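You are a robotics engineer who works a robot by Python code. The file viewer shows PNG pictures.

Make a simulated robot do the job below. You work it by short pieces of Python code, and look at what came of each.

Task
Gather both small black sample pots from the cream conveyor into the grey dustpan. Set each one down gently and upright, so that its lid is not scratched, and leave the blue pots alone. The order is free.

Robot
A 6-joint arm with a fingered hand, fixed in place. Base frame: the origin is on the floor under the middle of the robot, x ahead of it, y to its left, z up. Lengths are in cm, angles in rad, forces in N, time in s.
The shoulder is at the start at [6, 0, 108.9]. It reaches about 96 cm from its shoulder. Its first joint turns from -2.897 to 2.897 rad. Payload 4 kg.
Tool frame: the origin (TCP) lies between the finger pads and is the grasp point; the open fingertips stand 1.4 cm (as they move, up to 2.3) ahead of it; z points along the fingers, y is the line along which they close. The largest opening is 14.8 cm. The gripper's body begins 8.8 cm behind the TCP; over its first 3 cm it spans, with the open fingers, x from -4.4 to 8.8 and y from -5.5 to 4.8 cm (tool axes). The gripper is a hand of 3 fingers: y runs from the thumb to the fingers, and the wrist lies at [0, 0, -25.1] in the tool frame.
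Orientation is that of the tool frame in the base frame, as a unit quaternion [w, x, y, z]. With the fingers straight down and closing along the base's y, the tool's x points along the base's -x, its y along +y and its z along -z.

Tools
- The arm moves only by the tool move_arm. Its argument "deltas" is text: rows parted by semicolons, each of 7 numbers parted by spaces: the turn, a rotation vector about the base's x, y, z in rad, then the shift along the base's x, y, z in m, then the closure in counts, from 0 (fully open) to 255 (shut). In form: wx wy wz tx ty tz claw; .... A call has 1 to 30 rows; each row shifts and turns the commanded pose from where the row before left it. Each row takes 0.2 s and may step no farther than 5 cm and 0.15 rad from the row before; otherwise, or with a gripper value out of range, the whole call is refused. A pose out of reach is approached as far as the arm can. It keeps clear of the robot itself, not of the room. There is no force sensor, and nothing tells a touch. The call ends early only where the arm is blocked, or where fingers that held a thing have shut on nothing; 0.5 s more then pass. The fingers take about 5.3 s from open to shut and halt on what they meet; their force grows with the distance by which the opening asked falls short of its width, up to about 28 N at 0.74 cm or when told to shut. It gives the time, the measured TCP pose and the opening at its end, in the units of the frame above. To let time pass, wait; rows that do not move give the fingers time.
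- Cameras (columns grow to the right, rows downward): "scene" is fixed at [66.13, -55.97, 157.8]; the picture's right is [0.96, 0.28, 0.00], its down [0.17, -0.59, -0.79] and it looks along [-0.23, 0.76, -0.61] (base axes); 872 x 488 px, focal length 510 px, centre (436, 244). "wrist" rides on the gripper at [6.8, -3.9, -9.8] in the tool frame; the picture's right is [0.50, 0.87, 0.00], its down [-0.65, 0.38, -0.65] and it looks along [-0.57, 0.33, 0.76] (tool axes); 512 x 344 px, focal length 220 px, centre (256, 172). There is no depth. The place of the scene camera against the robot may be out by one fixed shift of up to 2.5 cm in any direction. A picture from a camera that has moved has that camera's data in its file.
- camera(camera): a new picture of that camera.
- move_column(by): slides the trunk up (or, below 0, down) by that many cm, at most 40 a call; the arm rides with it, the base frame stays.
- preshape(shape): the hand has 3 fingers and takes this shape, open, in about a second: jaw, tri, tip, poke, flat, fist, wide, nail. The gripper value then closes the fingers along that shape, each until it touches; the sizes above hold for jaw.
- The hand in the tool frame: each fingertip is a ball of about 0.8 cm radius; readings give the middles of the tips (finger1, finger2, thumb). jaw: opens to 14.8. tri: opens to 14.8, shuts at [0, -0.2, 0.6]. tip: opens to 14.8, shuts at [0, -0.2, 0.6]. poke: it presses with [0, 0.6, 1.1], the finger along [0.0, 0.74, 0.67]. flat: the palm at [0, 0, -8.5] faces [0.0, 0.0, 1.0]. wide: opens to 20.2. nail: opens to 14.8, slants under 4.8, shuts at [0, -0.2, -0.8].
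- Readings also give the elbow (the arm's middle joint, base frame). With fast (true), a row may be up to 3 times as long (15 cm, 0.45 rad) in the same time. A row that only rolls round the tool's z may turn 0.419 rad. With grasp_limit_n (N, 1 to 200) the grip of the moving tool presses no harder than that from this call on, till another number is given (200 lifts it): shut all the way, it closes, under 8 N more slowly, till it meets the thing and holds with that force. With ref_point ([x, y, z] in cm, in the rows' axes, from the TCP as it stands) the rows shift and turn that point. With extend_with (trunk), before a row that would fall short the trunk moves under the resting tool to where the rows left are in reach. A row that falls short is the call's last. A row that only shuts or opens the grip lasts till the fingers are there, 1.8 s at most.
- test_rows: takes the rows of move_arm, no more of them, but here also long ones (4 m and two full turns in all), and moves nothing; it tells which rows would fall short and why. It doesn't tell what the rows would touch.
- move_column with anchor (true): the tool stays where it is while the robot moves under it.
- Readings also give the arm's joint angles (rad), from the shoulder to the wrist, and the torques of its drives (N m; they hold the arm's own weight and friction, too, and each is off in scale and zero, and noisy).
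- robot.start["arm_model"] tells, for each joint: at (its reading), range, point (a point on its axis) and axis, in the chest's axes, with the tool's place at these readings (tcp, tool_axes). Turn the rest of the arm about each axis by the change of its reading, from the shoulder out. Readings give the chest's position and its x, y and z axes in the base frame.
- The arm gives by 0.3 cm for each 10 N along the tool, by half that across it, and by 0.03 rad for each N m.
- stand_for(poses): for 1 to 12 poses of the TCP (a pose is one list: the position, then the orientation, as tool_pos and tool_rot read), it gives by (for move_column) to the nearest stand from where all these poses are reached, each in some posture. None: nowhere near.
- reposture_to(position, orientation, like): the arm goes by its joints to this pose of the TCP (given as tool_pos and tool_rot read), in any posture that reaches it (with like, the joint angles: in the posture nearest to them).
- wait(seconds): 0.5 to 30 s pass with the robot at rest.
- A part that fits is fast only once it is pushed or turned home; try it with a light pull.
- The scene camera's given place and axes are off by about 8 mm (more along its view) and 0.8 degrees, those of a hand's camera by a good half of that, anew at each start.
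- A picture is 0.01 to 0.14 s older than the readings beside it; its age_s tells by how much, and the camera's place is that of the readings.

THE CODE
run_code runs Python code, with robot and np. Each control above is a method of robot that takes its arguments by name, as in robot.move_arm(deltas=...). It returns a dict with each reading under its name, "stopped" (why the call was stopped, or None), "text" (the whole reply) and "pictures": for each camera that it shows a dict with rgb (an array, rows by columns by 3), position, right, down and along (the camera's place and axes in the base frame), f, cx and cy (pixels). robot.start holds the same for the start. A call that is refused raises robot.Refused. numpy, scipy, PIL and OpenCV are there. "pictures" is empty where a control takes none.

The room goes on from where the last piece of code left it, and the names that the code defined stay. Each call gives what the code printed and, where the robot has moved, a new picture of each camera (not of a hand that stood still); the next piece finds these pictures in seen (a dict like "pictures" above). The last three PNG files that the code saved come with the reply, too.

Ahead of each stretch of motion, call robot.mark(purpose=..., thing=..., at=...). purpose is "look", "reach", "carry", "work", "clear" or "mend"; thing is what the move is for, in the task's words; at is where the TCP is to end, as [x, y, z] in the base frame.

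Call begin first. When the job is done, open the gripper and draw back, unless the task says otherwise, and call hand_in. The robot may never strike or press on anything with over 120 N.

Request:
begin()

```text
The code runs in /workdir/runs/start0.
t: 0.0
tool_pos: [19.37, 41.01, 112.93]
tool_rot: [-0.001, 0.0, 1.0, -0.001]
gripper_width: 14.79
shape: jaw
fingertips: [[7.07, 4.06, 0.54], [-7.04, 4.1, 0.69], [0.02, -8.16, 0.63]]
joint angles: [-1.251, 0.232, 0.0, 1.719, -0.401, 1.41, -0.721]
joint torques: [-0.52, -11.65, 0.66, -6.72, 0.03, -0.05, -0.04]
elbow: [9.67, 12.16, 146.22]
trunk travel left (down, up): [-52.0, 7.0]
chest position: [-0.04, 0.09, 108.94]
chest axes: [[1.0, 0.0004, 0.0003], [-0.0004, 1.0, -0.0011], [-0.0003, 0.0011, 1.0]]
at 0 s; pictures: scene, wrist
```

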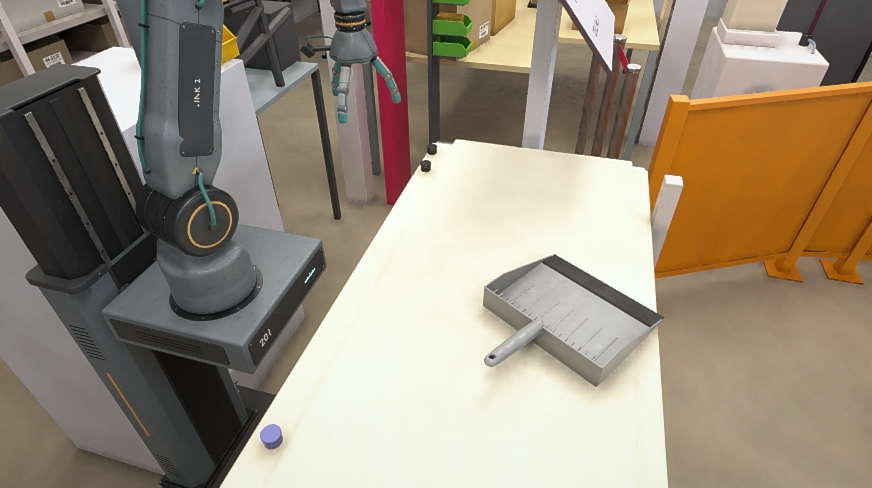

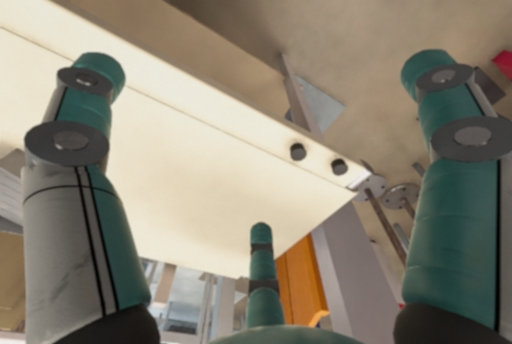

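```python
from PIL import Image
import cv2
s=robot.start
print(s.keys())
for k,v in s['pictures'].items():
    print(k,{a:(b if a!='rgb' else b.shape) for a,b in v.items()})
print(s['arm_model'])
def crop(p,box,sc,name):
    im=Image.fromarray(p['rgb']).crop(box); im=im.resize((im.width*sc,im.height*sc),Image.BICUBIC); im.save(name)
P0=s['pictures']
crop(P0['scene'],(390,120,490,200),10,'a.png')
crop(P0['wrist'],(270,120,390,210),8,'b.png')
crop(P0['scene'],(470,240,680,400),5,'c.png')
```

```text
dict_keys(['stopped', 'text', 't', 'tool_pos', 'tool_rot', 'gripper_width', 'shape', 'fingertips', 'joint angles', 'joint torques', 'elbow', 'trunk travel left (down, up)', 'chest position', 'chest axes', 'pictures', 'arm_model'])
scene {'position': array([ 66.13, -55.97, 157.8 ]), 'right': array([0.9586, 0.2847, 0.    ]), 'down': array([ 0.1741, -0.5864, -0.7911]), 'along': array([-0.2252,  0.7583, -0.6117]), 'f': 510.1, 'cx': 436.0, 'cy': 244.0, 'age_s': 0.022, 'rgb': (488, 872, 3)}
wrist {'position': array([ 12.7 ,  37.04, 122.71]), 'right': array([-0.5003,  0.8659, -0.0009]), 'down': array([0.6543, 0.3788, 0.6545]), 'along': array([ 0.567 ,  0.3269, -0.756 ]), 'f': 219.7, 'cx': 256.0, 'cy': 172.0, 'age_s': 0.05, 'rgb': (344, 512, 3)}
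{'at': [-1.25175, 0.23161, 0.0, 1.71863, -0.4023, 1.4097, -0.72169], 'range': [[-2.86234, 2.86234], [-1.46608, 2.05949], [0.0, 0.0], [0.03491, 2.56563], [-2.86234, 2.86234], [-2.86234, 2.86234], [-3.00197, 3.00197]], 'point': [[6.03, -0.1, -16.55], [6.03, -0.12, 0.05], [6.88, 2.43, 11.5], [10.01, 11.86, 37.36], [13.36, 21.98, 37.17], [19.53, 40.7, 29.34], [19.53, 40.71, 22.34]], 'axis': [[-0.0003, 0.0011, -1.0], [-0.9495, 0.3136, 0.0006], [0.0, 0.0, 0.0], [-0.9495, 0.3136, 0.0006], [0.2912, 0.8824, -0.3695], [-0.6504, 0.5724, -0.4993], [-0.0002, 0.0012, -1.0]], 'slides': [False, False, False, False, False, False, False], 'tcp': [19.53, 40.73, 4.27], 'tool_axes': [[-1.0, -0.0003, 0.0002], [-0.0003, 1.0, 0.0012], [-0.0002, 0.0012, -1.0]]}
at 0 s; pictures: a.png, b.png, c.png
```

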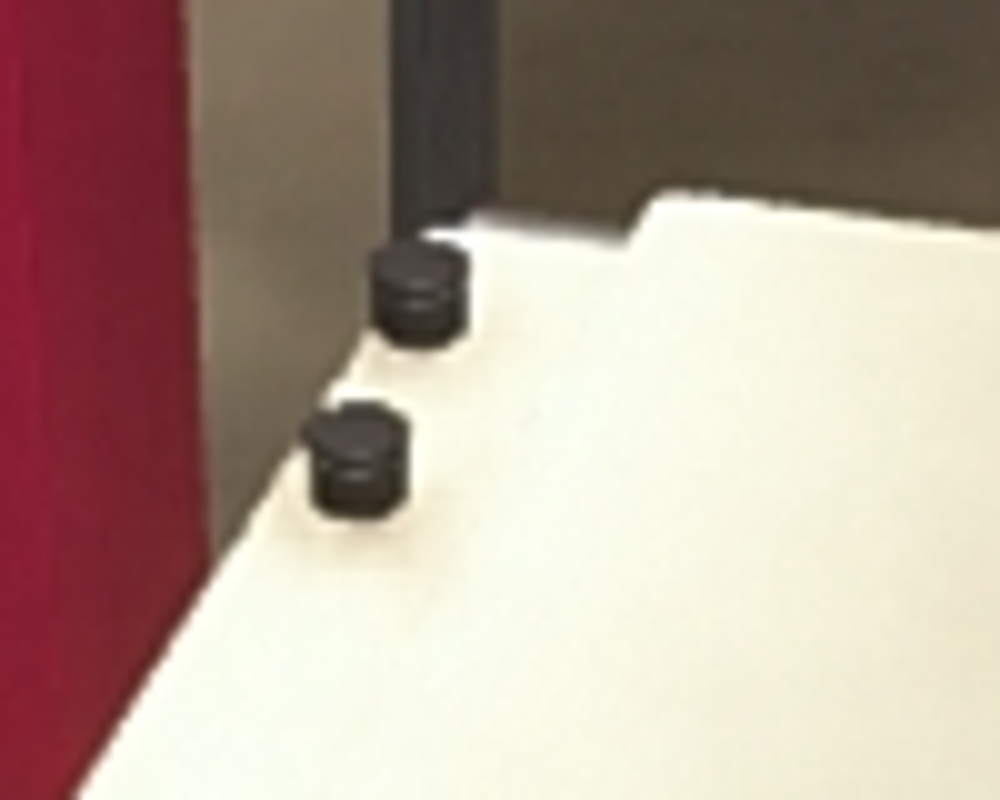

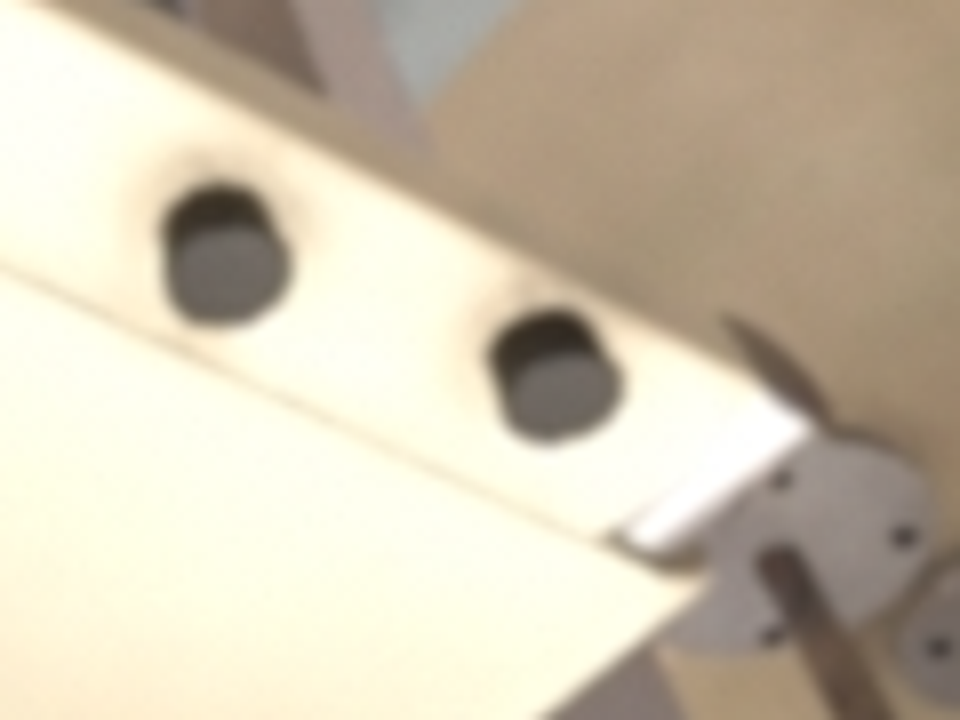

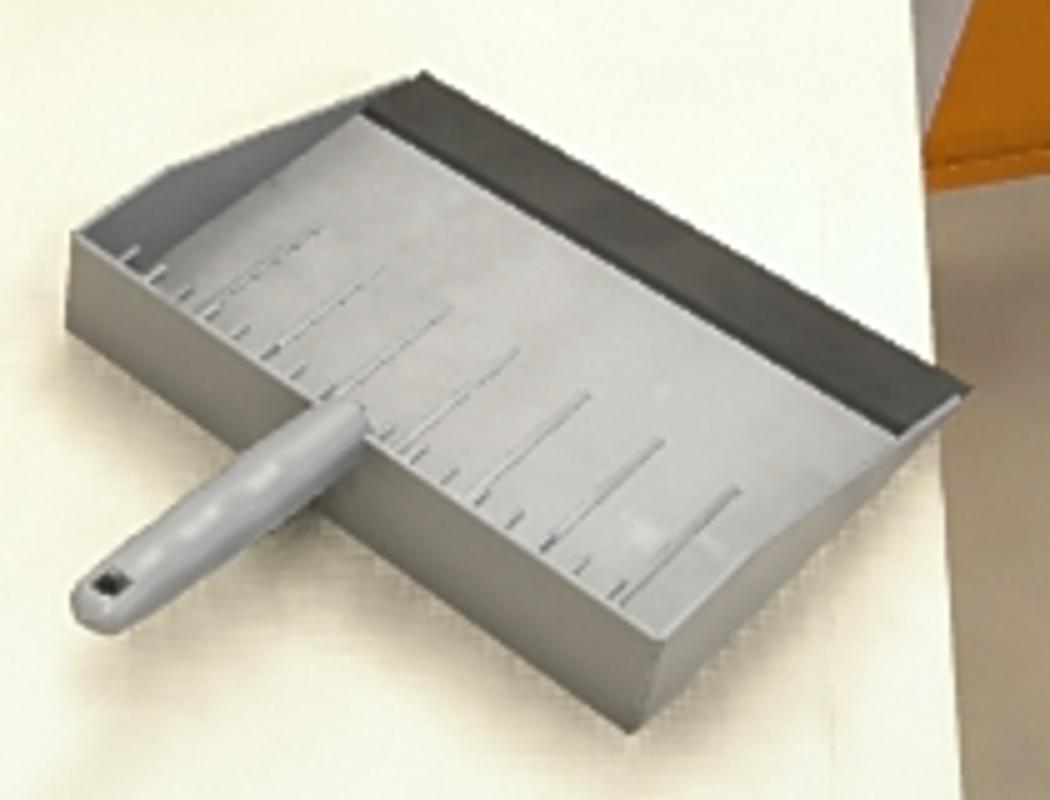

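```python
def ray(p,u,v):
    d=p['along']+p['right']*(u-p['cx'])/p['f']+p['down']*(v-p['cy'])/p['f']
    return np.array(p['position'],float), d/np.linalg.norm(d)
def tri(obs):
    A=np.zeros((3,3));b=np.zeros(3)
    for p,u,v in obs:
        o,d=ray(p,u,v);M=np.eye(3)-np.outer(d,d);A+=M;b+=M@o
    X=np.linalg.solve(A,b)
    res=[np.linalg.norm(np.cross(X-ray(p,u,v)[0],ray(p,u,v)[1])) for p,u,v in obs]
    return X,res
def onz(p,u,v,z):
    o,d=ray(p,u,v);return o+d*(z-o[2])/d[2]
def proj(p,X):
    d=np.array(X,float)-p['position'];z=d@p['along']
    return np.array([p['cx']+p['f']*(d@p['right'])/z,p['cy']+p['f']*(d@p['down'])/z])
np.set_printoptions(precision=2,suppress=True)
S,W=P0['scene'],P0['wrist']
print(tri([(S,390+35.8,120+43.0),(W,270+228/8,120+277/8)]))
print(tri([(S,390+42.0,120+26.5),(W,270+561/8,120+396/8)]))
print('corner',tri([(S,390+66,120+19),(W,270+712/8,120+580/8)]))
r=robot.camera(camera='scene'); print(r['text'])
r2=robot.camera(camera='wrist'); print(r2['text'])
S1=r['pictures']['scene'];W1=r2['pictures']['wrist']
crop(S1,(0,0,872,488),2,'a.png')
crop(W1,(0,0,512,344),3,'b.png')
g=S1['rgb'].astype(float); g=np.clip((g-190)*4,0,255).astype(np.uint8); Image.fromarray(g).resize((1744,976),Image.BICUBIC).save('c.png')
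```

```text
(array([29.38, 55.42, 92.65]), [np.float64(1.2314131707192209), np.float64(1.2314131707192286)])
(array([28.35, 64.33, 92.65]), [np.float64(1.3906359083689257), np.float64(1.3906359083689046)])
corner (array([32.42, 75.08, 90.15]), [np.float64(1.5399127795115863), np.float64(1.5399127795115888)])
taken
taken
at 0 s; pictures: a.png, b.png, c.png
```

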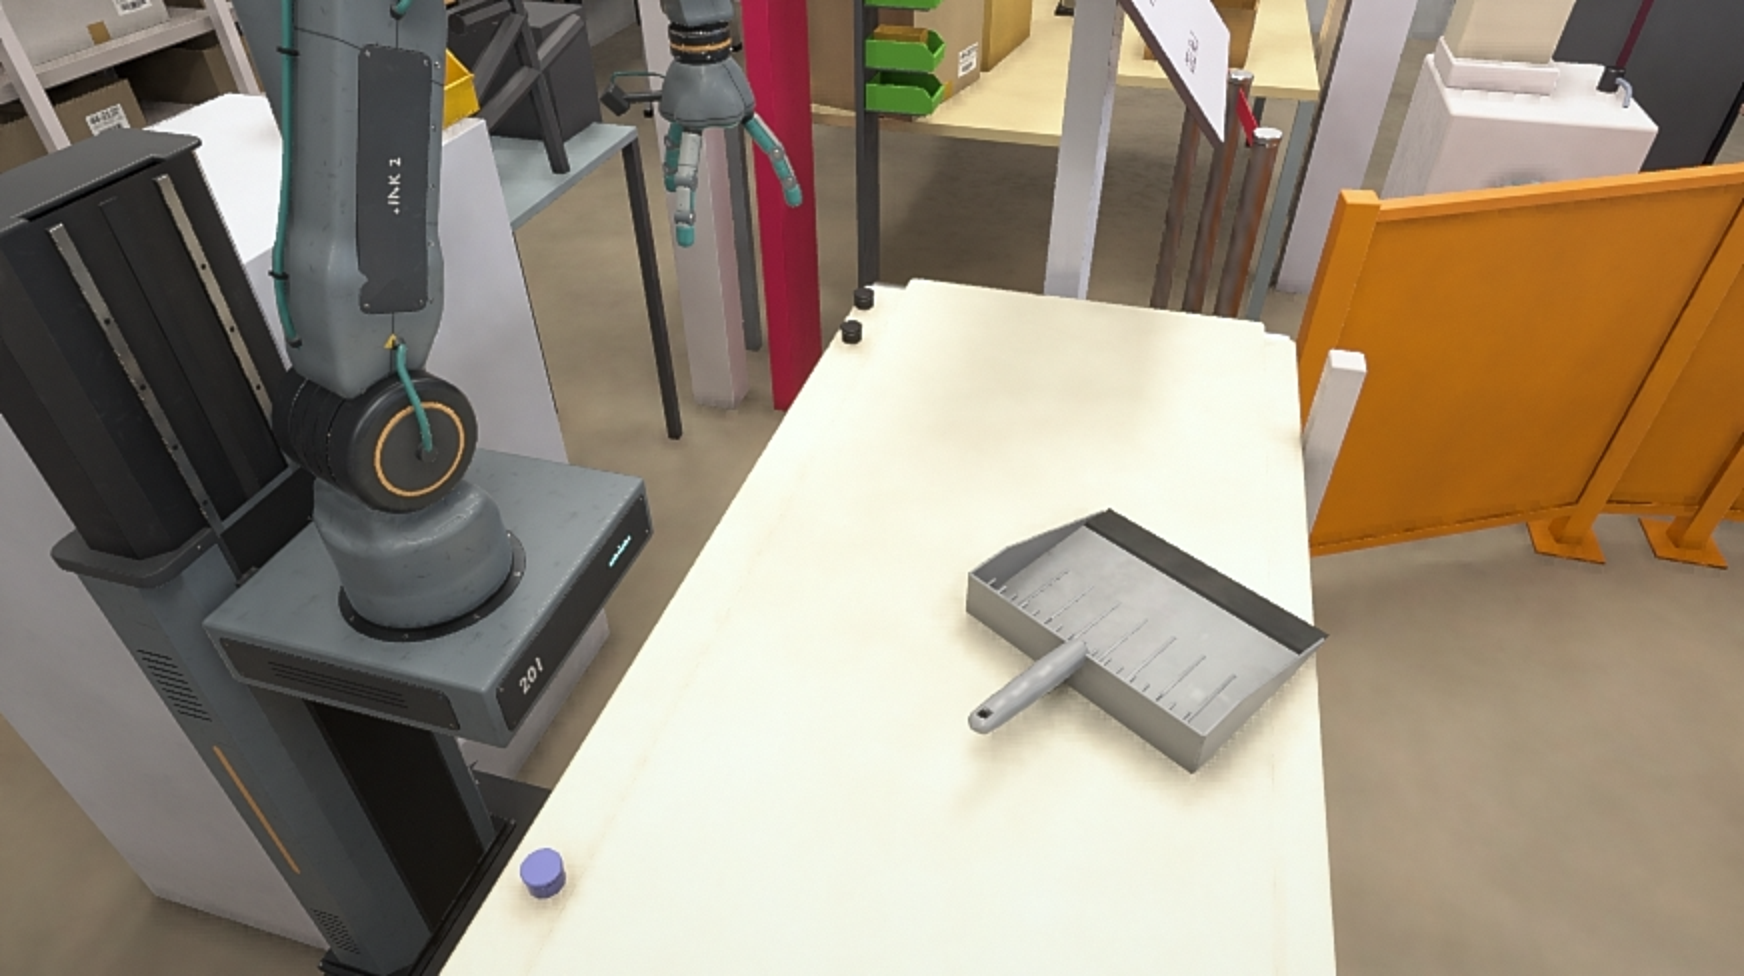

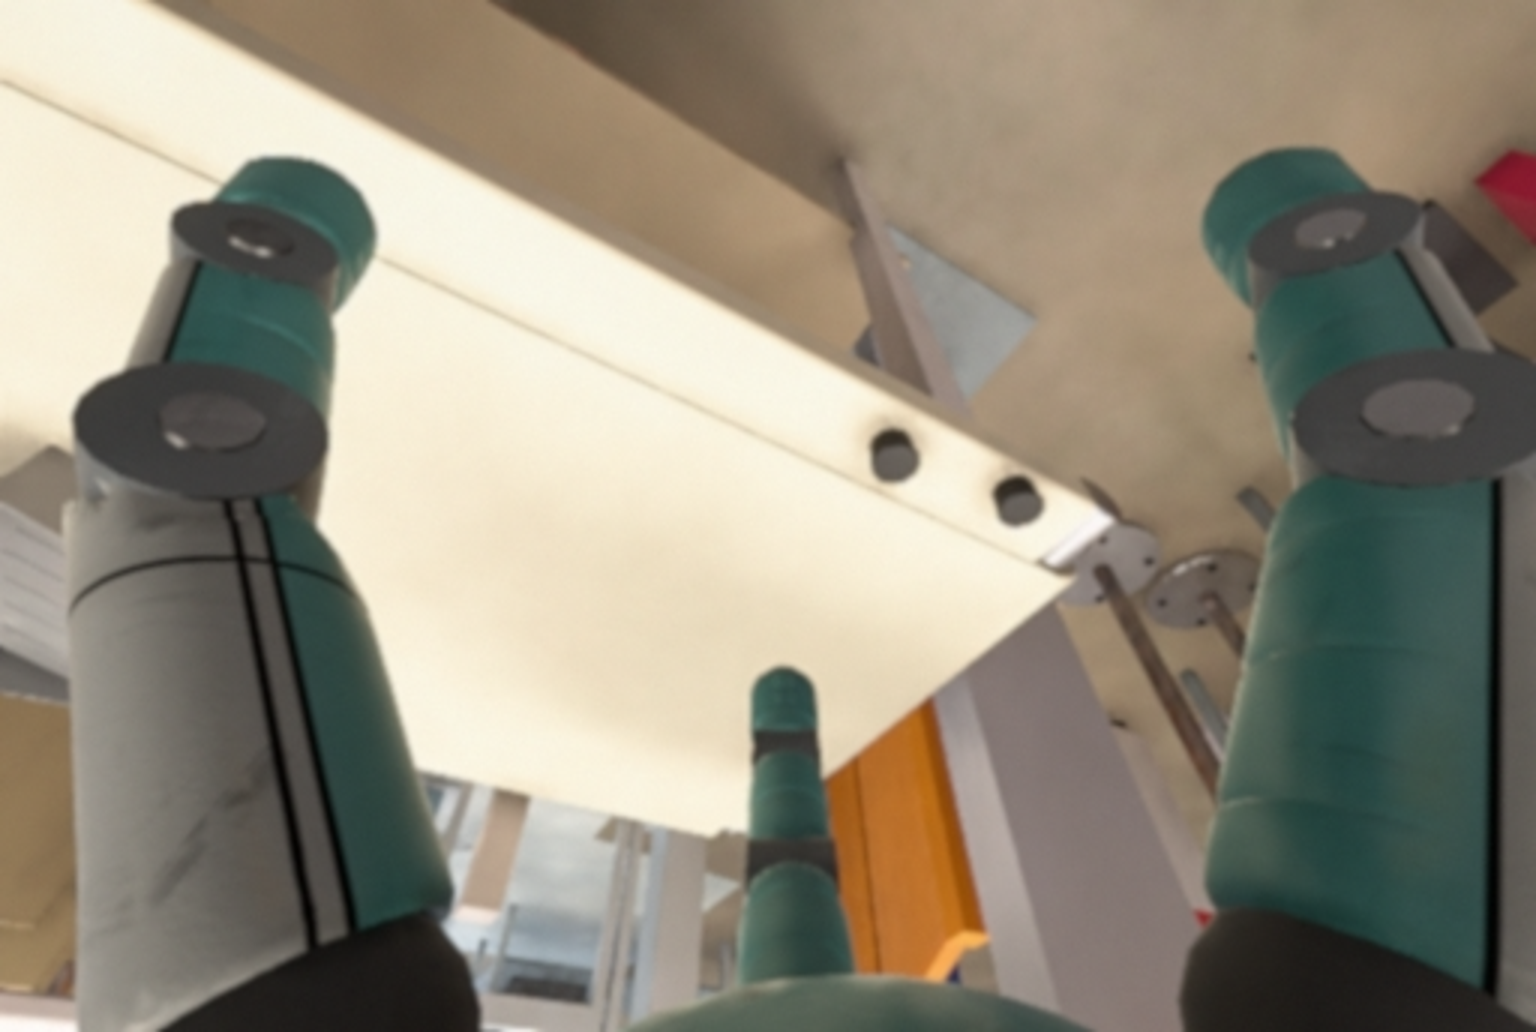

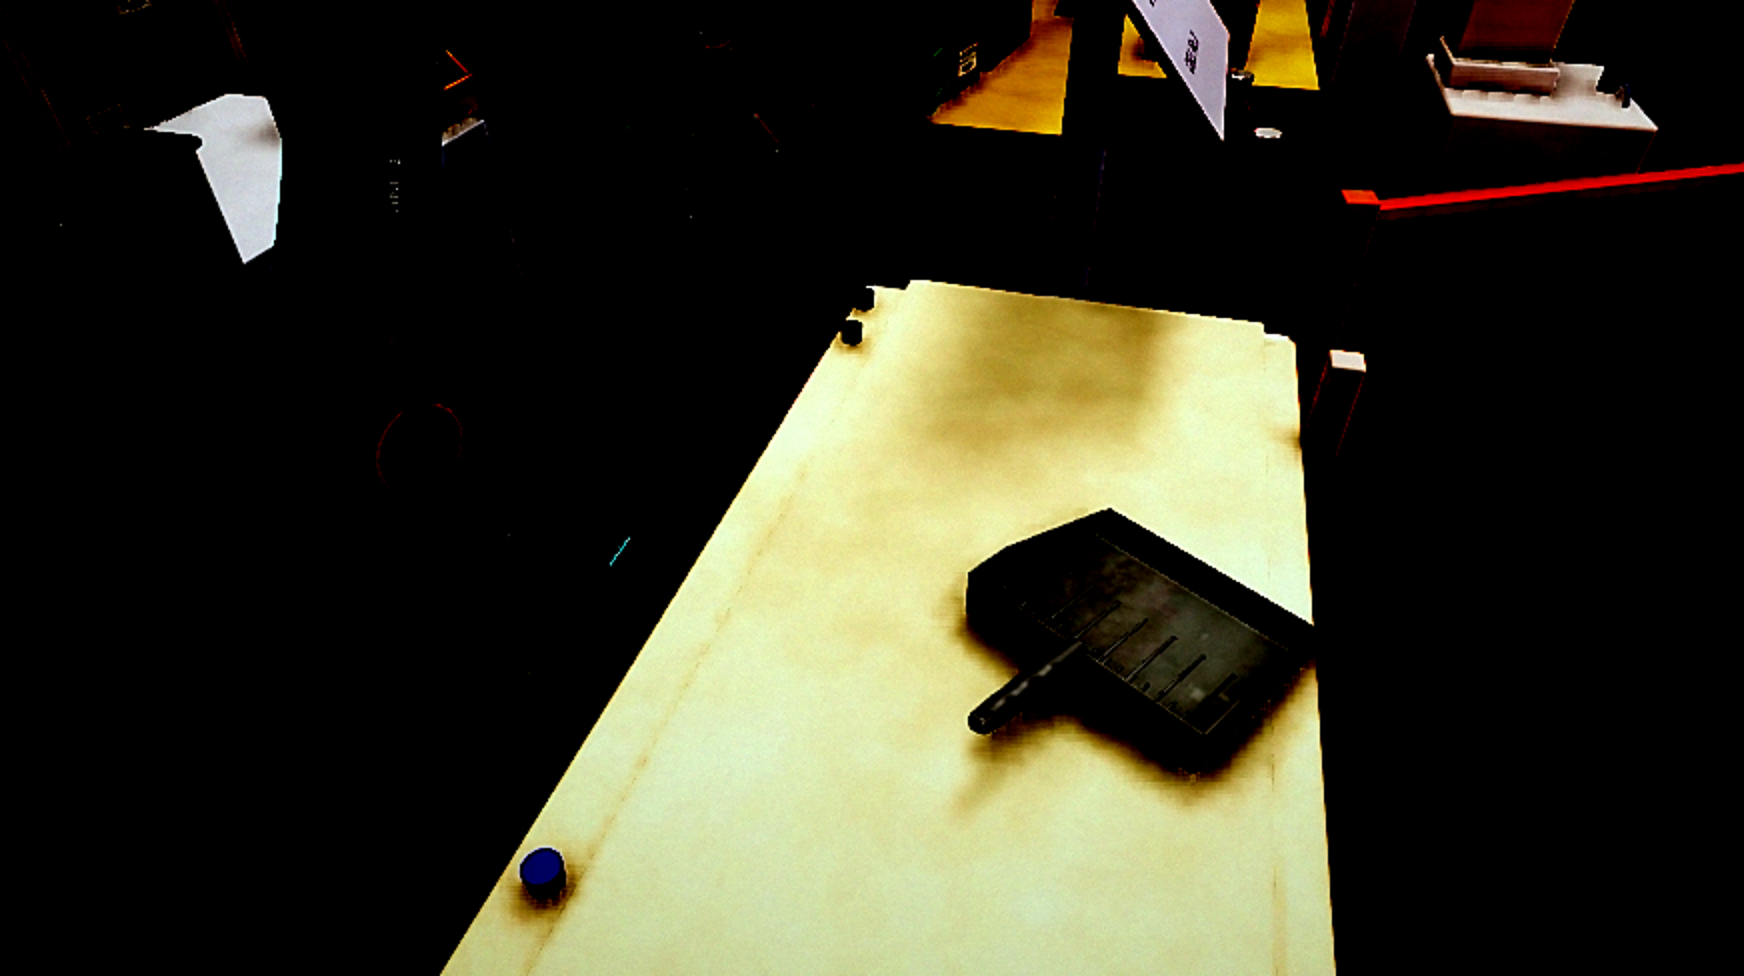

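```python
from scipy.spatial.transform import Rotation as Rot
def Rm(q): return Rot.from_quat([q[1],q[2],q[3],q[0]]).as_matrix()
def tips(r): return np.array(r['tool_pos'])+np.array(r['fingertips'])@Rm(r['tool_rot']).T
T=tips(s);print(T)
for t in T: print(proj(S,t),proj(W,t))
print(proj(S,s['tool_pos']))
def avg(cam,n=6):
    ps=[robot.camera(camera=cam)['pictures'][cam] for i in range(n)]
    p=dict(ps[-1]);p['rgb']=np.mean([q['rgb'].astype(float) for q in ps],0).round().astype(np.uint8);return p
S1=avg('scene');W1=avg('wrist')
def show(p,box,sc,name,pts=(),lines=()):
    im=Image.fromarray(p['rgb']).crop(box); im=np.array(im.resize((im.width*sc,im.height*sc),Image.BICUBIC))
    f=lambda X:tuple(np.round((proj(p,X)-np.array(box[:2]))*sc).astype(int).tolist())
    for X in pts: cv2.circle(im,f(X),4,(255,0,0),-1)
    for L in lines:
        for a,b in zip(L[:-1],L[1:]): cv2.line(im,f(a),f(b),(255,0,255),1)
    Image.fromarray(im).save(name)
show(S1,(290,0,430,140),7,'a.png',T)
show(W1,(0,0,512,344),2,'b.png',T)
show(S1,(90,160,340,390),4,'c.png',[[6,0,108.95],[6,0,108.94-16.55]])
```

```text
[[ 12.3   45.07 112.4 ]
 [ 26.41  45.11 112.22]
 [ 19.35  32.85 112.32]]
[336.02 100.83] [410.35  86.41]
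[394.19 108.57] [257.65 233.79]
[341.62 127.  ] [107.22  85.47]
[357.26 109.  ]
at 0 s; pictures: a.png, b.png, c.png
```

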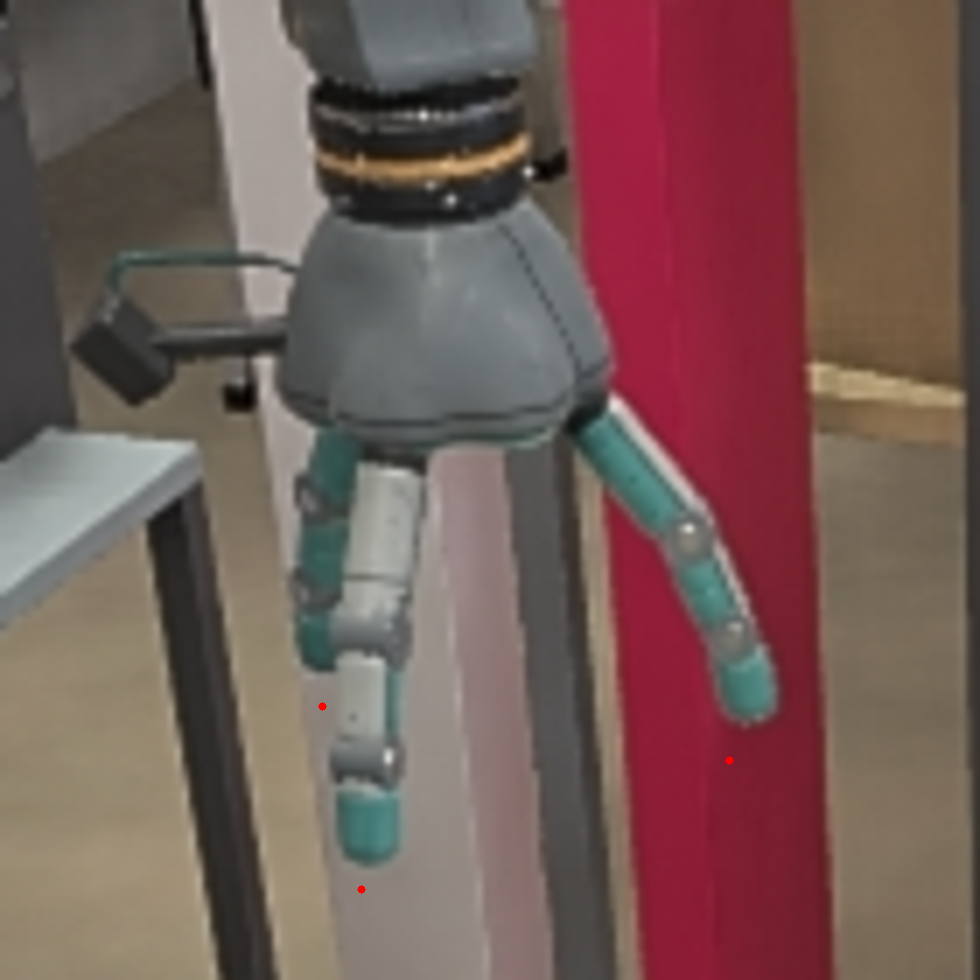

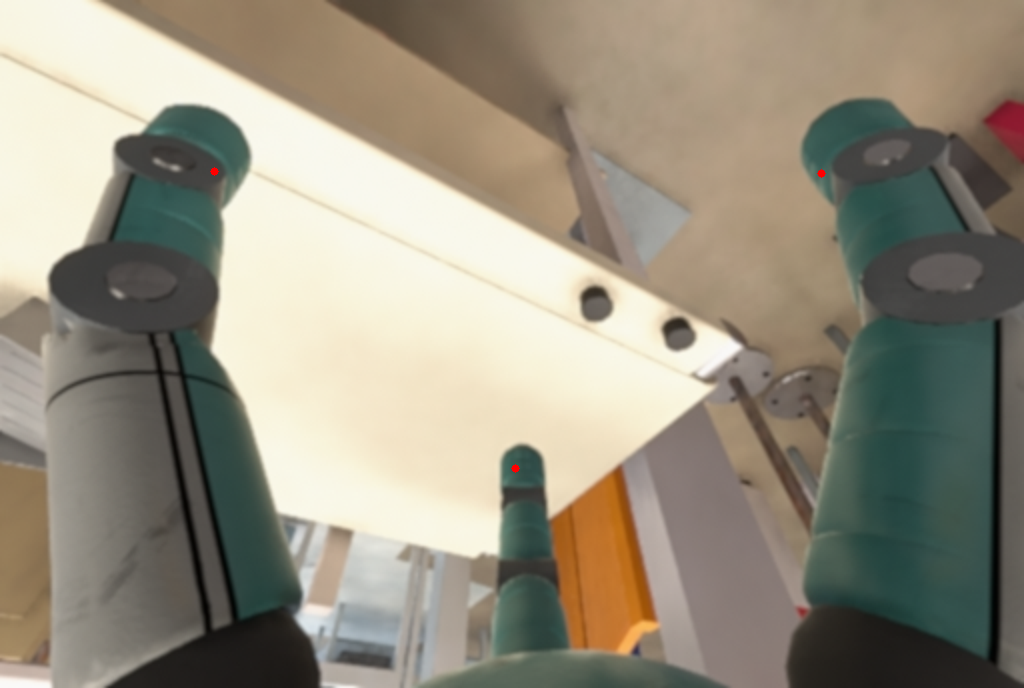

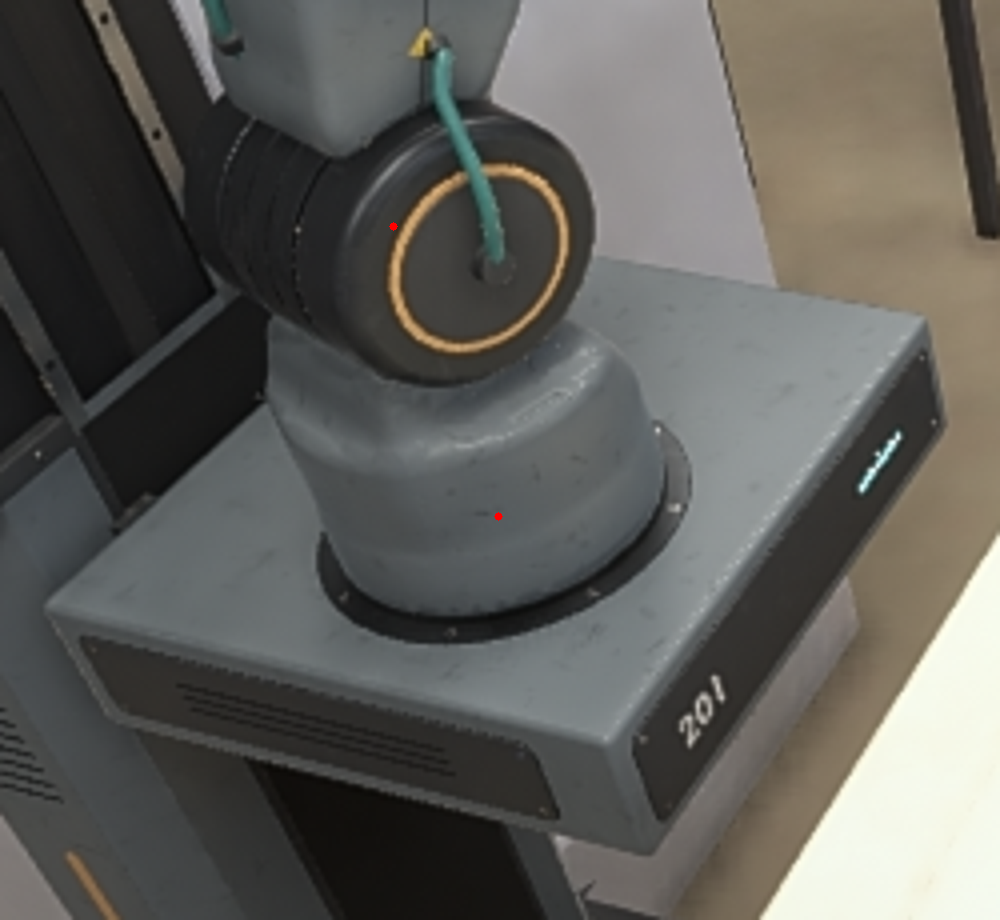

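```python
from scipy.optimize import least_squares
obsS=[(T[0],(290+322/7,643/7)),(T[1],(290+745/7,697/7)),(T[2],(290+368/7,836/7)),(np.array([6,0,92.4]),(90+505/4,160+519/4))]
def adj(p,x):
    q=dict(p);R=Rot.from_rotvec(x[3:6]).as_matrix();q['position']=p['position']+x[:3]
    for k in('right','down','along'):q[k]=R@p[k]
    return q
def f(x):
    q=adj(S1,x);r=[(proj(q,X)-uv)/1.0 for X,uv in obsS[:3]]
    return np.concatenate(r+[x[:3]/1.5,x[3:]/0.01])
x=least_squares(f,np.zeros(6)).x;print(x,f(x))
Sc=adj(S1,x)
A=tri([(Sc,390+35.8,120+43.0),(W,270+228/8,120+277/8)]);print(A)
B=tri([(Sc,390+42.0,120+26.5),(W,270+561/8,120+396/8)]);print(B)
print('corner',tri([(Sc,390+66,120+19),(W,270+712/8,120+580/8)]))
print('pan corner',tri([(Sc,470+68/5,240+328/5),(W,52/3,445/3)]))
print('dia',10.3/510*((A[0]-Sc['position'])@Sc['along']), 15.5/220*((A[0]-W['position'])@W['along']))
for z in (86,88,90):
    print(z,[onz(Sc,470+u/5,240+v/5,z) for u,v in [(68,328),(632,735),(975,388),(424,70)]], onz(Sc,272,440,z))
show(W1,(0,130,60,250),8,'a.png')
show(S1,(250,415,295,460),20,'b.png')
show(S1,(410,135,450,180),20,'c.png')
```

```text
[-0.66  0.56 -1.16 -0.01 -0.   -0.  ] [ 0.69  0.5  -0.7   0.47 -0.01 -0.85 -0.44  0.38 -0.77 -0.89 -0.14 -0.06]
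(array([29.44, 55.58, 91.11]), [np.float64(0.4167810431059418), np.float64(0.41678104310597053)])
(array([28.35, 64.69, 91.06]), [np.float64(0.48237102887784467), np.float64(0.4823710288778551)])
corner (array([32.4 , 75.35, 88.67]), [np.float64(0.5244599207191268), np.float64(0.5244599207191393)])
pan corner (array([54.68, 10.84, 89.61]), [np.float64(0.22757347590952473), np.float64(0.2275734759095228)])
dia 2.6695001149615485 2.7785673046169252
86 [array([54.25, 14.65, 86.  ]), array([76.13,  1.49, 86.  ]), array([87.82, 21.25, 86.  ]), array([65.78, 34.52, 86.  ])] [ 29.78 -22.12  86.  ]
88 [array([54.57, 12.67, 88.  ]), array([75.82, -0.13, 88.  ]), array([87.18, 19.08, 88.  ]), array([65.77, 31.97, 88.  ])] [ 30.79 -23.06  88.  ]
90 [array([54.89, 10.69, 90.  ]), array([75.52, -1.74, 90.  ]), array([86.55, 16.9 , 90.  ]), array([65.77, 29.42, 90.  ])] [ 31.8  -24.01  90.  ]
at 0 s; pictures: a.png, b.png, c.png
```

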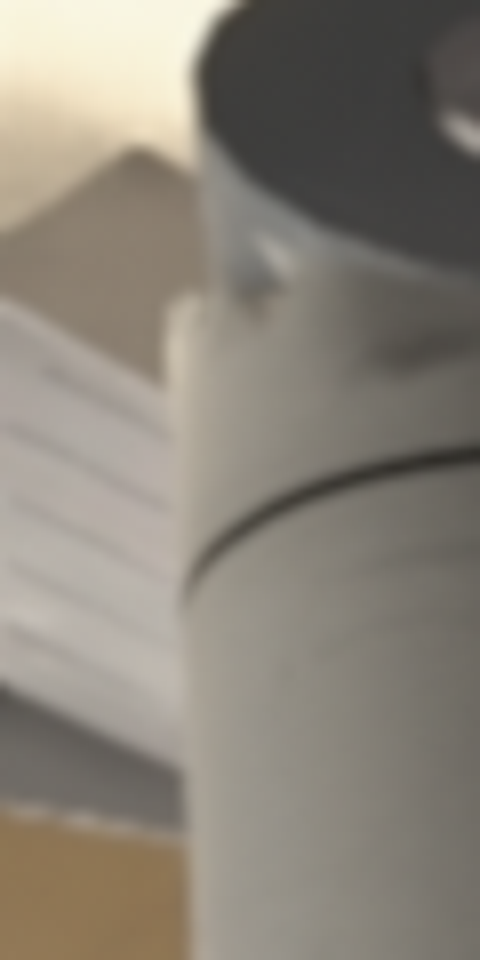

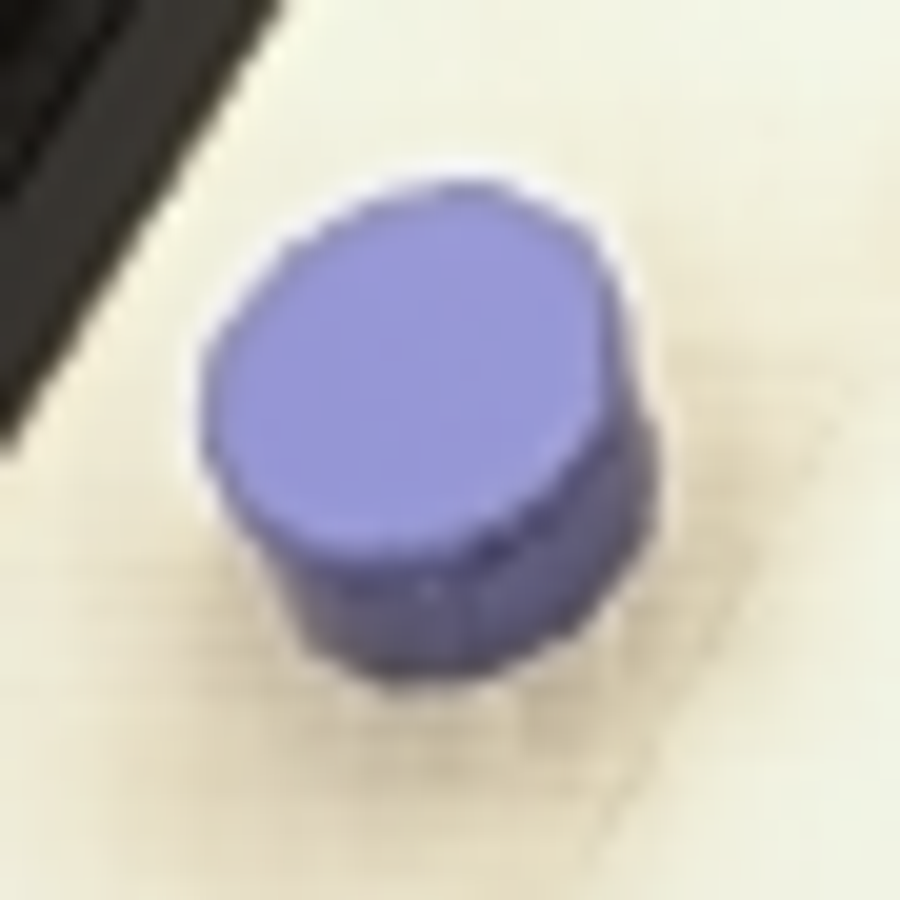

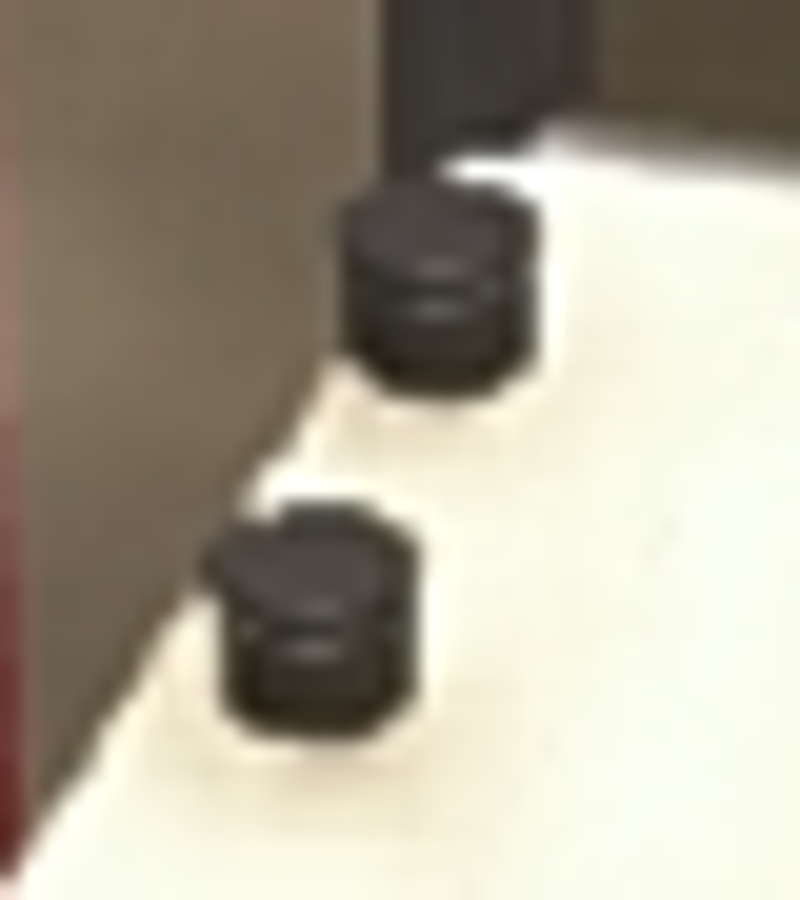

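```python
def fmt(rows): return '; '.join(' '.join(f'{v:.5f}' for v in r[:6])+f' {int(round(r[6]))}' for r in rows)
def ease(n):
    t=np.arange(n+1)/n; return 0.5-0.5*np.cos(np.pi*t)
def rows_from(pts,g,rot=None):
    d=np.diff(np.array(pts),axis=0)/100
    g=np.broadcast_to(g,len(d))
    w=np.zeros((len(d),3)) if rot is None else np.diff(rot,axis=0)
    return [list(w[i])+list(d[i])+[g[i]] for i in range(len(d))]
def line(a,b,n): return np.array(a)+np.outer(ease(n),np.array(b)-np.array(a))
cur=np.array(s['tool_pos'])
way=[cur,[29.4,55.6,97],[29.4,55.6,90.5],[29.4,55.6,100],[69,19,100],[69,19,91],[69,19,100],[28.4,64.7,100],[28.4,64.7,90.5],[28.4,64.7,100],[75,12,100],[75,12,91]]
print(robot.test_rows(deltas=fmt(rows_from(way,0)))['text'])
tgt=np.array([29.4,55.6,97.5])
robot.mark(purpose='reach',thing='small black sample pot',at=[29.4,55.6,90.7])
r=robot.move_arm(deltas=fmt(rows_from(line(cur,tgt,15),np.linspace(10,145,15))))
print(r['text'])
```

```text
would fall short: row 10 (row 10: the arm is stretched; short by 2.2 cm and 0.0 rad; another posture of the arm reaches the last pose; with extend_with the robot looks for a place from which the rows are in reach)
fingertips at the last pose, as now bent (base frame): [[68.0, 15.9, 90.5], [82.2, 15.9, 90.5], [75.1, 3.6, 90.5]]
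t: 4.4
tool_pos: [29.42, 55.45, 97.71]
tool_rot: [-0.001, 0.0, 1.0, -0.001]
gripper_width: 6.45
shape: jaw
fingertips: [[3.39, 1.96, 0.59], [-3.48, 2.05, 0.61], [0.05, -3.99, 0.56]]
joint angles: [-1.169, 0.792, 0.0, 1.253, -0.361, 1.29, -0.763]
joint torques: [-0.13, -21.31, 0.72, -6.36, 0.03, -0.02, 0.03]
elbow: [17.9, 28.25, 133.52]
joints allow a turn about the tool's z of: [3.665, -2.094]
trunk travel left (down, up): [-52.0, 7.0]
chest position: [-0.01, 0.14, 108.94]
chest axes: [[1.0, 0.0, 0.0], [0.0, 1.0, -0.0015], [0.0, 0.0015, 1.0]]
at 4 s; pictures: scene, wrist
```

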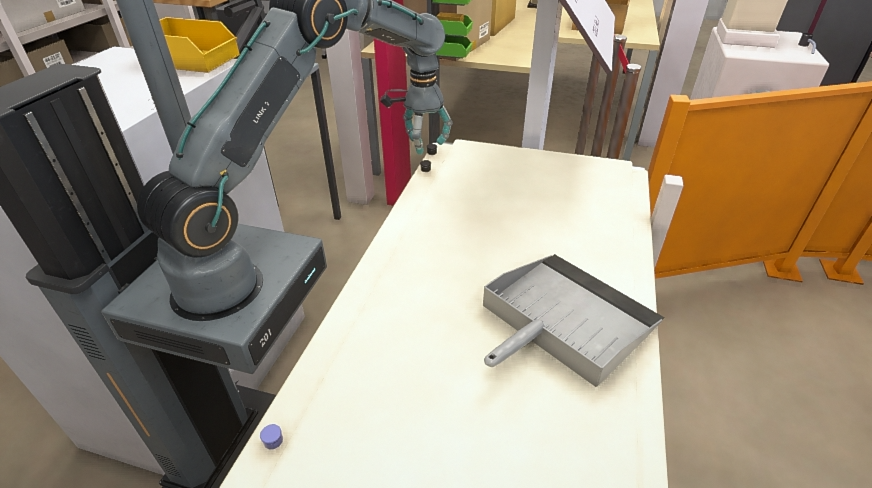

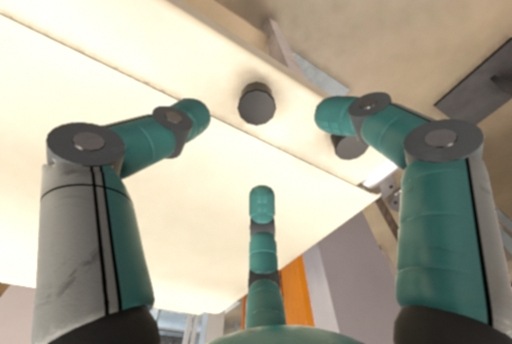

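```python
R2=r
S2=avg('scene');W2=avg('wrist')
T2=tips(R2);print(T2)
print({k:v for k,v in W2.items() if k!='rgb'})
show(W2,(160,60,400,230),5,'a.png',list(T2)+[A[0],B[0]])
show(W2,(225,70,290,135),14,'b.png')
show(adj(S2,x),(390,100,470,180),12,'c.png',T2)
```

```text
[[26.03 57.41 97.12]
 [32.9  57.5  97.09]
 [29.37 51.46 97.16]]
{'position': array([ 22.61,  51.45, 107.32]), 'right': array([-0.5 ,  0.87, -0.  ]), 'down': array([0.65, 0.38, 0.65]), 'along': array([ 0.57,  0.33, -0.76]), 'f': 219.7, 'cx': 256.0, 'cy': 172.0, 'age_s': 0.044}
at 4 s; pictures: a.png, b.png, c.png
```

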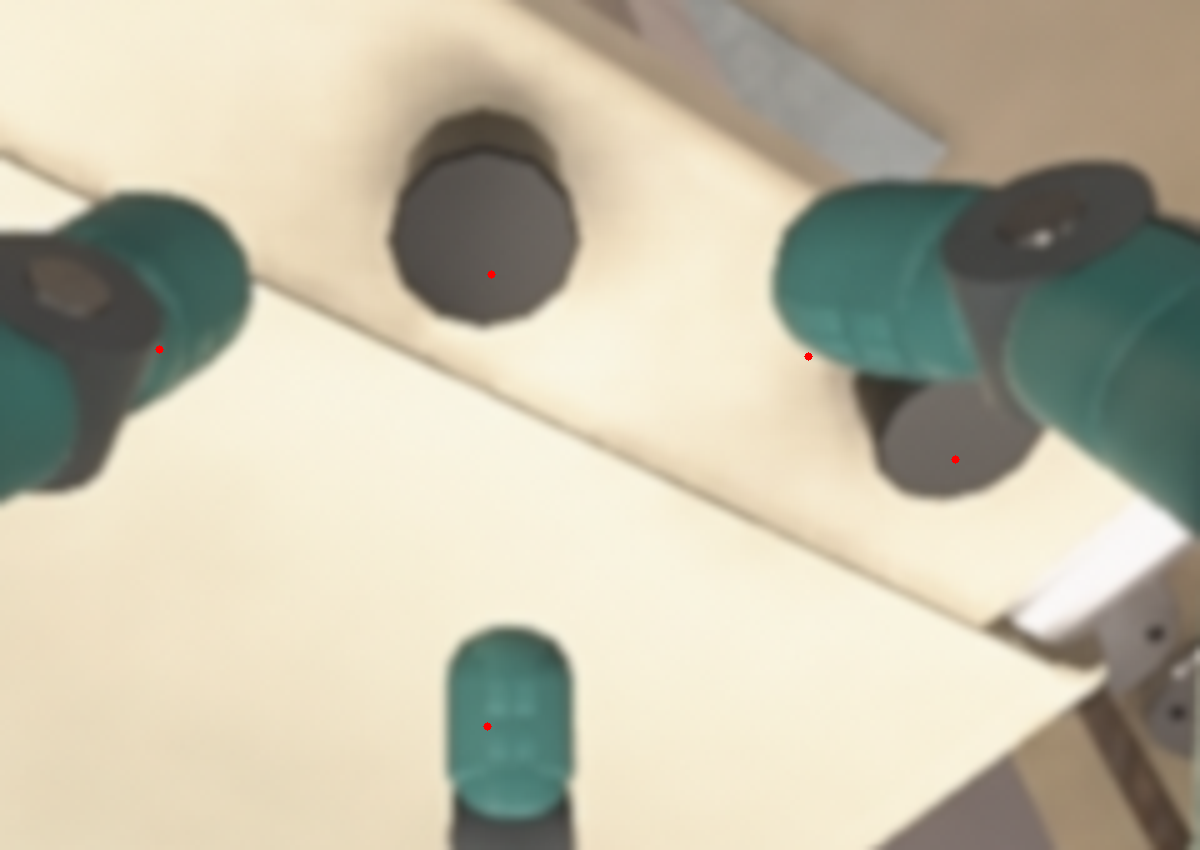

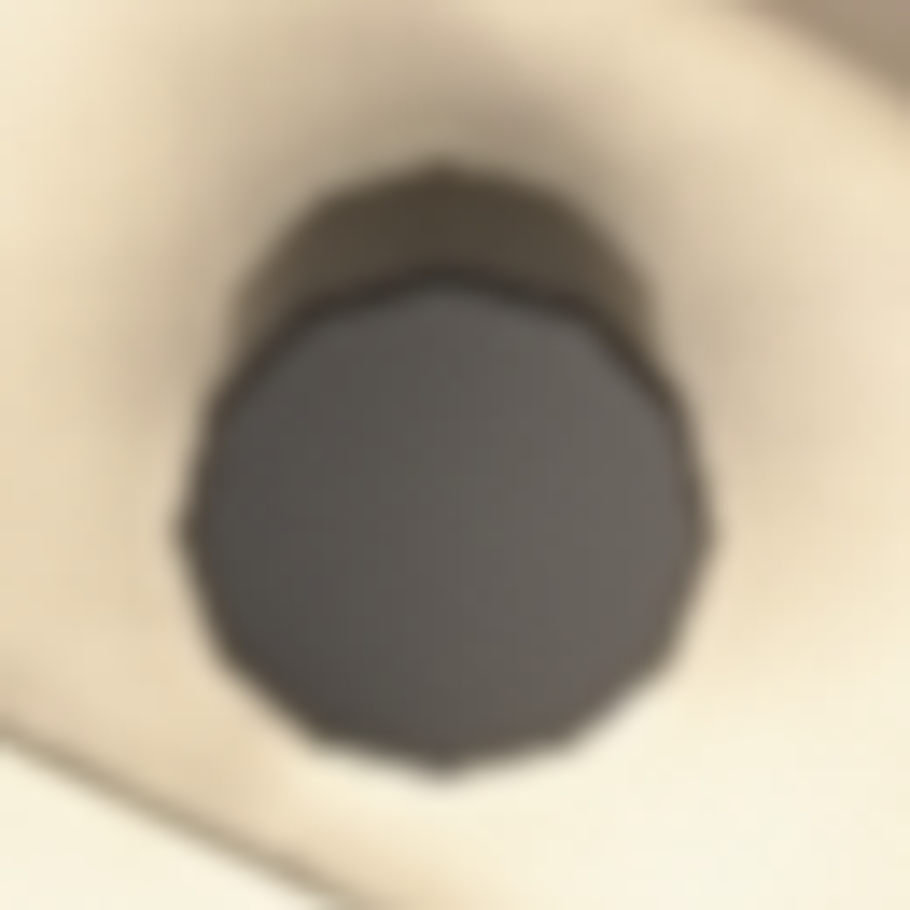

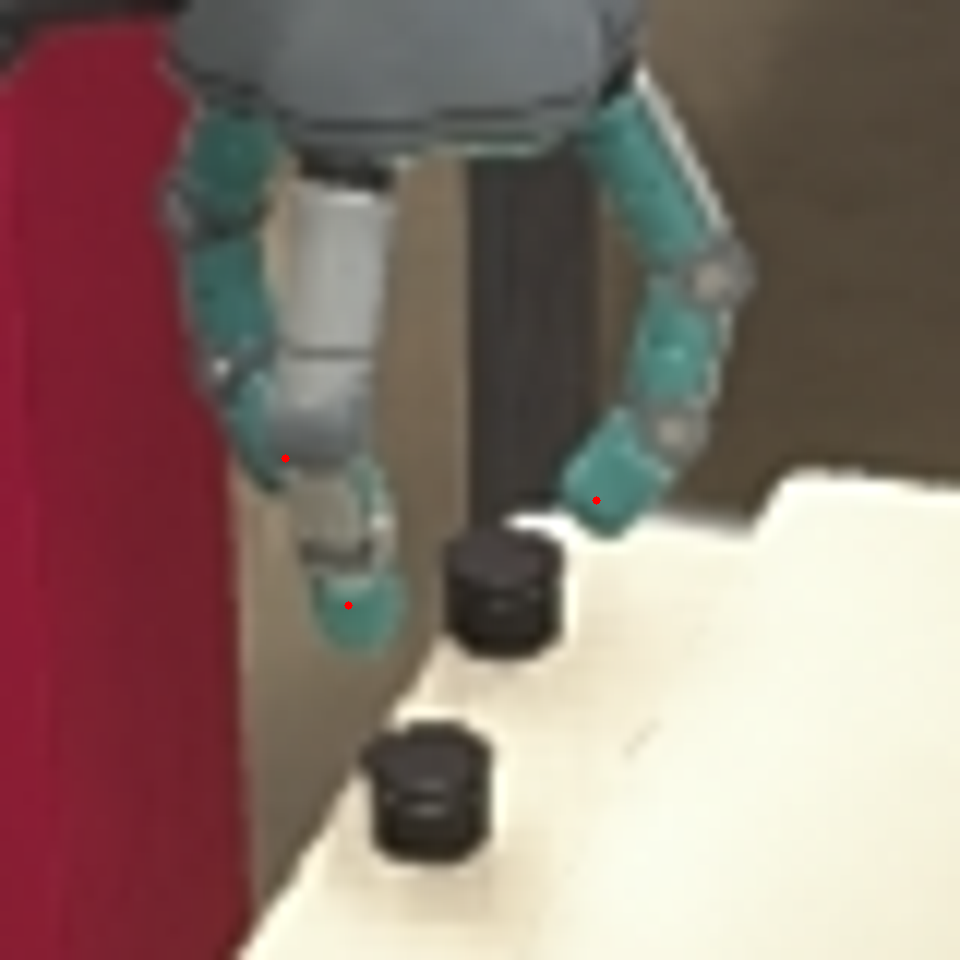

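```python
show(W1,(265,40,425,220),6,'a.png')
show(W2,(250,5,420,220),5,'b.png')
Rt0=Rm(s['tool_rot'])
def adjW(p,x):
    # x in camera axes
    M=np.c_[p['right'],p['down'],p['along']]
    return adj(p,np.r_[M@x[:3],M@x[3:]])
views={'S1':S1,'W1':W1,'W2':W2}
known=[('S1',T[0],(290+322/7,643/7),1),('S1',T[1],(290+745/7,697/7),.7),('S1',T[2],(290+368/7,836/7),.7),
 ('S1',T2[1],(390+606/12,100+492/12),.7),('S1',T2[2],(390+358/12,100+610/12),.7),
 ('W1',T[0],(425,72.5),3),('W1',T[1],(261,233),1.5),('W1',T[2],(101.5,75),3),
 ('W2',T2[0],(160+857/5,60+275/5),2),('W2',T2[1],(160+510/5,60+688/5),1.5),('W2',T2[2],(160+167/5,60+278/5),2)]
feat={'A':[('S1',(410+320/20,135+560/20),.5),('W1',(270+228/8,120+277/8),.5),('W2',(225+445/14,70+537/14),.5)],
 'B':[('S1',(410+440/20,135+228/20),.5),('W1',(270+561/8,120+396/8),.5),('W2',(160+963/5,60+436/5),1)],
 'c1':[('S1',(456,139),1),('W1',(270+712/8,120+580/8),1),('W2',(160+1110/5,60+675/5),1)],
 'pan':[('S1',(470+68/5,240+328/5),1),('W1',(135/8,130+147/8),1.5)]}
def cam(n,x): return adj(views[n],x[:6]) if n[0]=='S' else adjW(views[n],x[6:12])
def BA():
    names=list(feat)
    X0=np.concatenate([tri([(views[n],*uv) for n,uv,_ in feat[k]])[0] for k in names])
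    def f(x):
        C={n:cam(n,x) for n in views}
        r=[(proj(C[n],X)-uv)/sg for n,X,uv,sg in known]
        for i,k in enumerate(names):
            r+=[(proj(C[n],x[12+3*i:15+3*i])-uv)/sg for n,uv,sg in feat[k]]
        return np.concatenate(r+[x[:3]/1.5,x[3:6]/0.01,x[6:9]/np.array([.35,.35,.6]),x[9:12]/0.007])
    o=least_squares(f,np.r_[np.zeros(12),X0]);x=o.x
    sd=np.sqrt(np.diag(np.linalg.inv(o.jac.T@o.jac)))
    print('scene',x[:3],np.degrees(x[3:6]),'wrist',x[6:9],np.degrees(x[9:12]));print(o.fun)
    out={k:x[12+3*i:15+3*i] for i,k in enumerate(names)}
    for i,k in enumerate(names):print(k,out[k],sd[12+3*i:15+3*i])
    return x[:12],out
xc,F=BA()
C2=cam('W2',xc)
zt=F['A'][2]
pv=[onz(C2,225+u/14,70+v/14,zt) for u,v in [(172,535),(718,537),(445,785),(447,268)]]
print(pv,np.linalg.norm(pv[0]-pv[1]),np.linalg.norm(pv[2]-pv[3]))
for h in (1.6,1.8,2,2.2,2.4): print(h,np.linalg.norm((onz(C2,225+440/14,70+157/14,zt-h)-F['A'])[:2]),np.linalg.norm((onz(C2,225+240/14,70+290/14,zt-h)-F['A'])[:2]),np.linalg.norm((onz(C2,225+648/14,70+290/14,zt-h)-F['A'])[:2]))
```

```text
scene [-0.61  1.5  -0.9 ] [-0.91  0.13  0.08] wrist [-0.34  0.46  0.62] [-0.16  0.31  0.4 ]
[ 0.81  0.45 -0.45  0.4   0.07 -0.66  0.18  0.23  0.04 -1.    0.23 -1.19
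  0.08 -2.27  0.42 -1.85 -0.53  1.82 -0.42  1.1  -0.03  1.18 -0.14  0.14
  0.28 -0.1  -0.11  0.1  -0.19  0.26  0.43  0.46 -0.35 -0.23 -0.12  0.48
 -0.44 -0.13  0.32  0.25  0.08 -0.05 -0.02 -0.13 -0.41  1.   -0.6  -1.58
  0.23  0.14 -0.97  1.3   1.03 -0.39  0.76  0.99]
A [29.6  55.29 91.52] [0.08 0.08 0.18]
B [28.52 64.09 91.63] [0.1  0.22 0.24]
c1 [32.54 74.35 89.26] [0.2  0.48 0.39]
pan [54.53 11.39 89.59] [0.37 0.28 0.33]
[array([30.32, 54.01, 91.52]), array([28.87, 56.56, 91.52]), array([30.89, 56.04, 91.52]), array([28.35, 54.57, 91.52])] 2.9359514500812613 2.937903439066829
1.6 1.4606000354719215 1.3506285426000886 1.3691628456829232
1.8 1.3936838700603267 1.3208512027750556 1.3439097371100688
2 1.3267689851711033 1.2948733061835938 1.322655741460336
2.2 1.2598555848419608 1.2729274911280537 1.3055961798177824
2.4 1.1929439188842403 1.2552252609314947 1.2928970974171254
at 4 s; pictures: a.png, b.png
```

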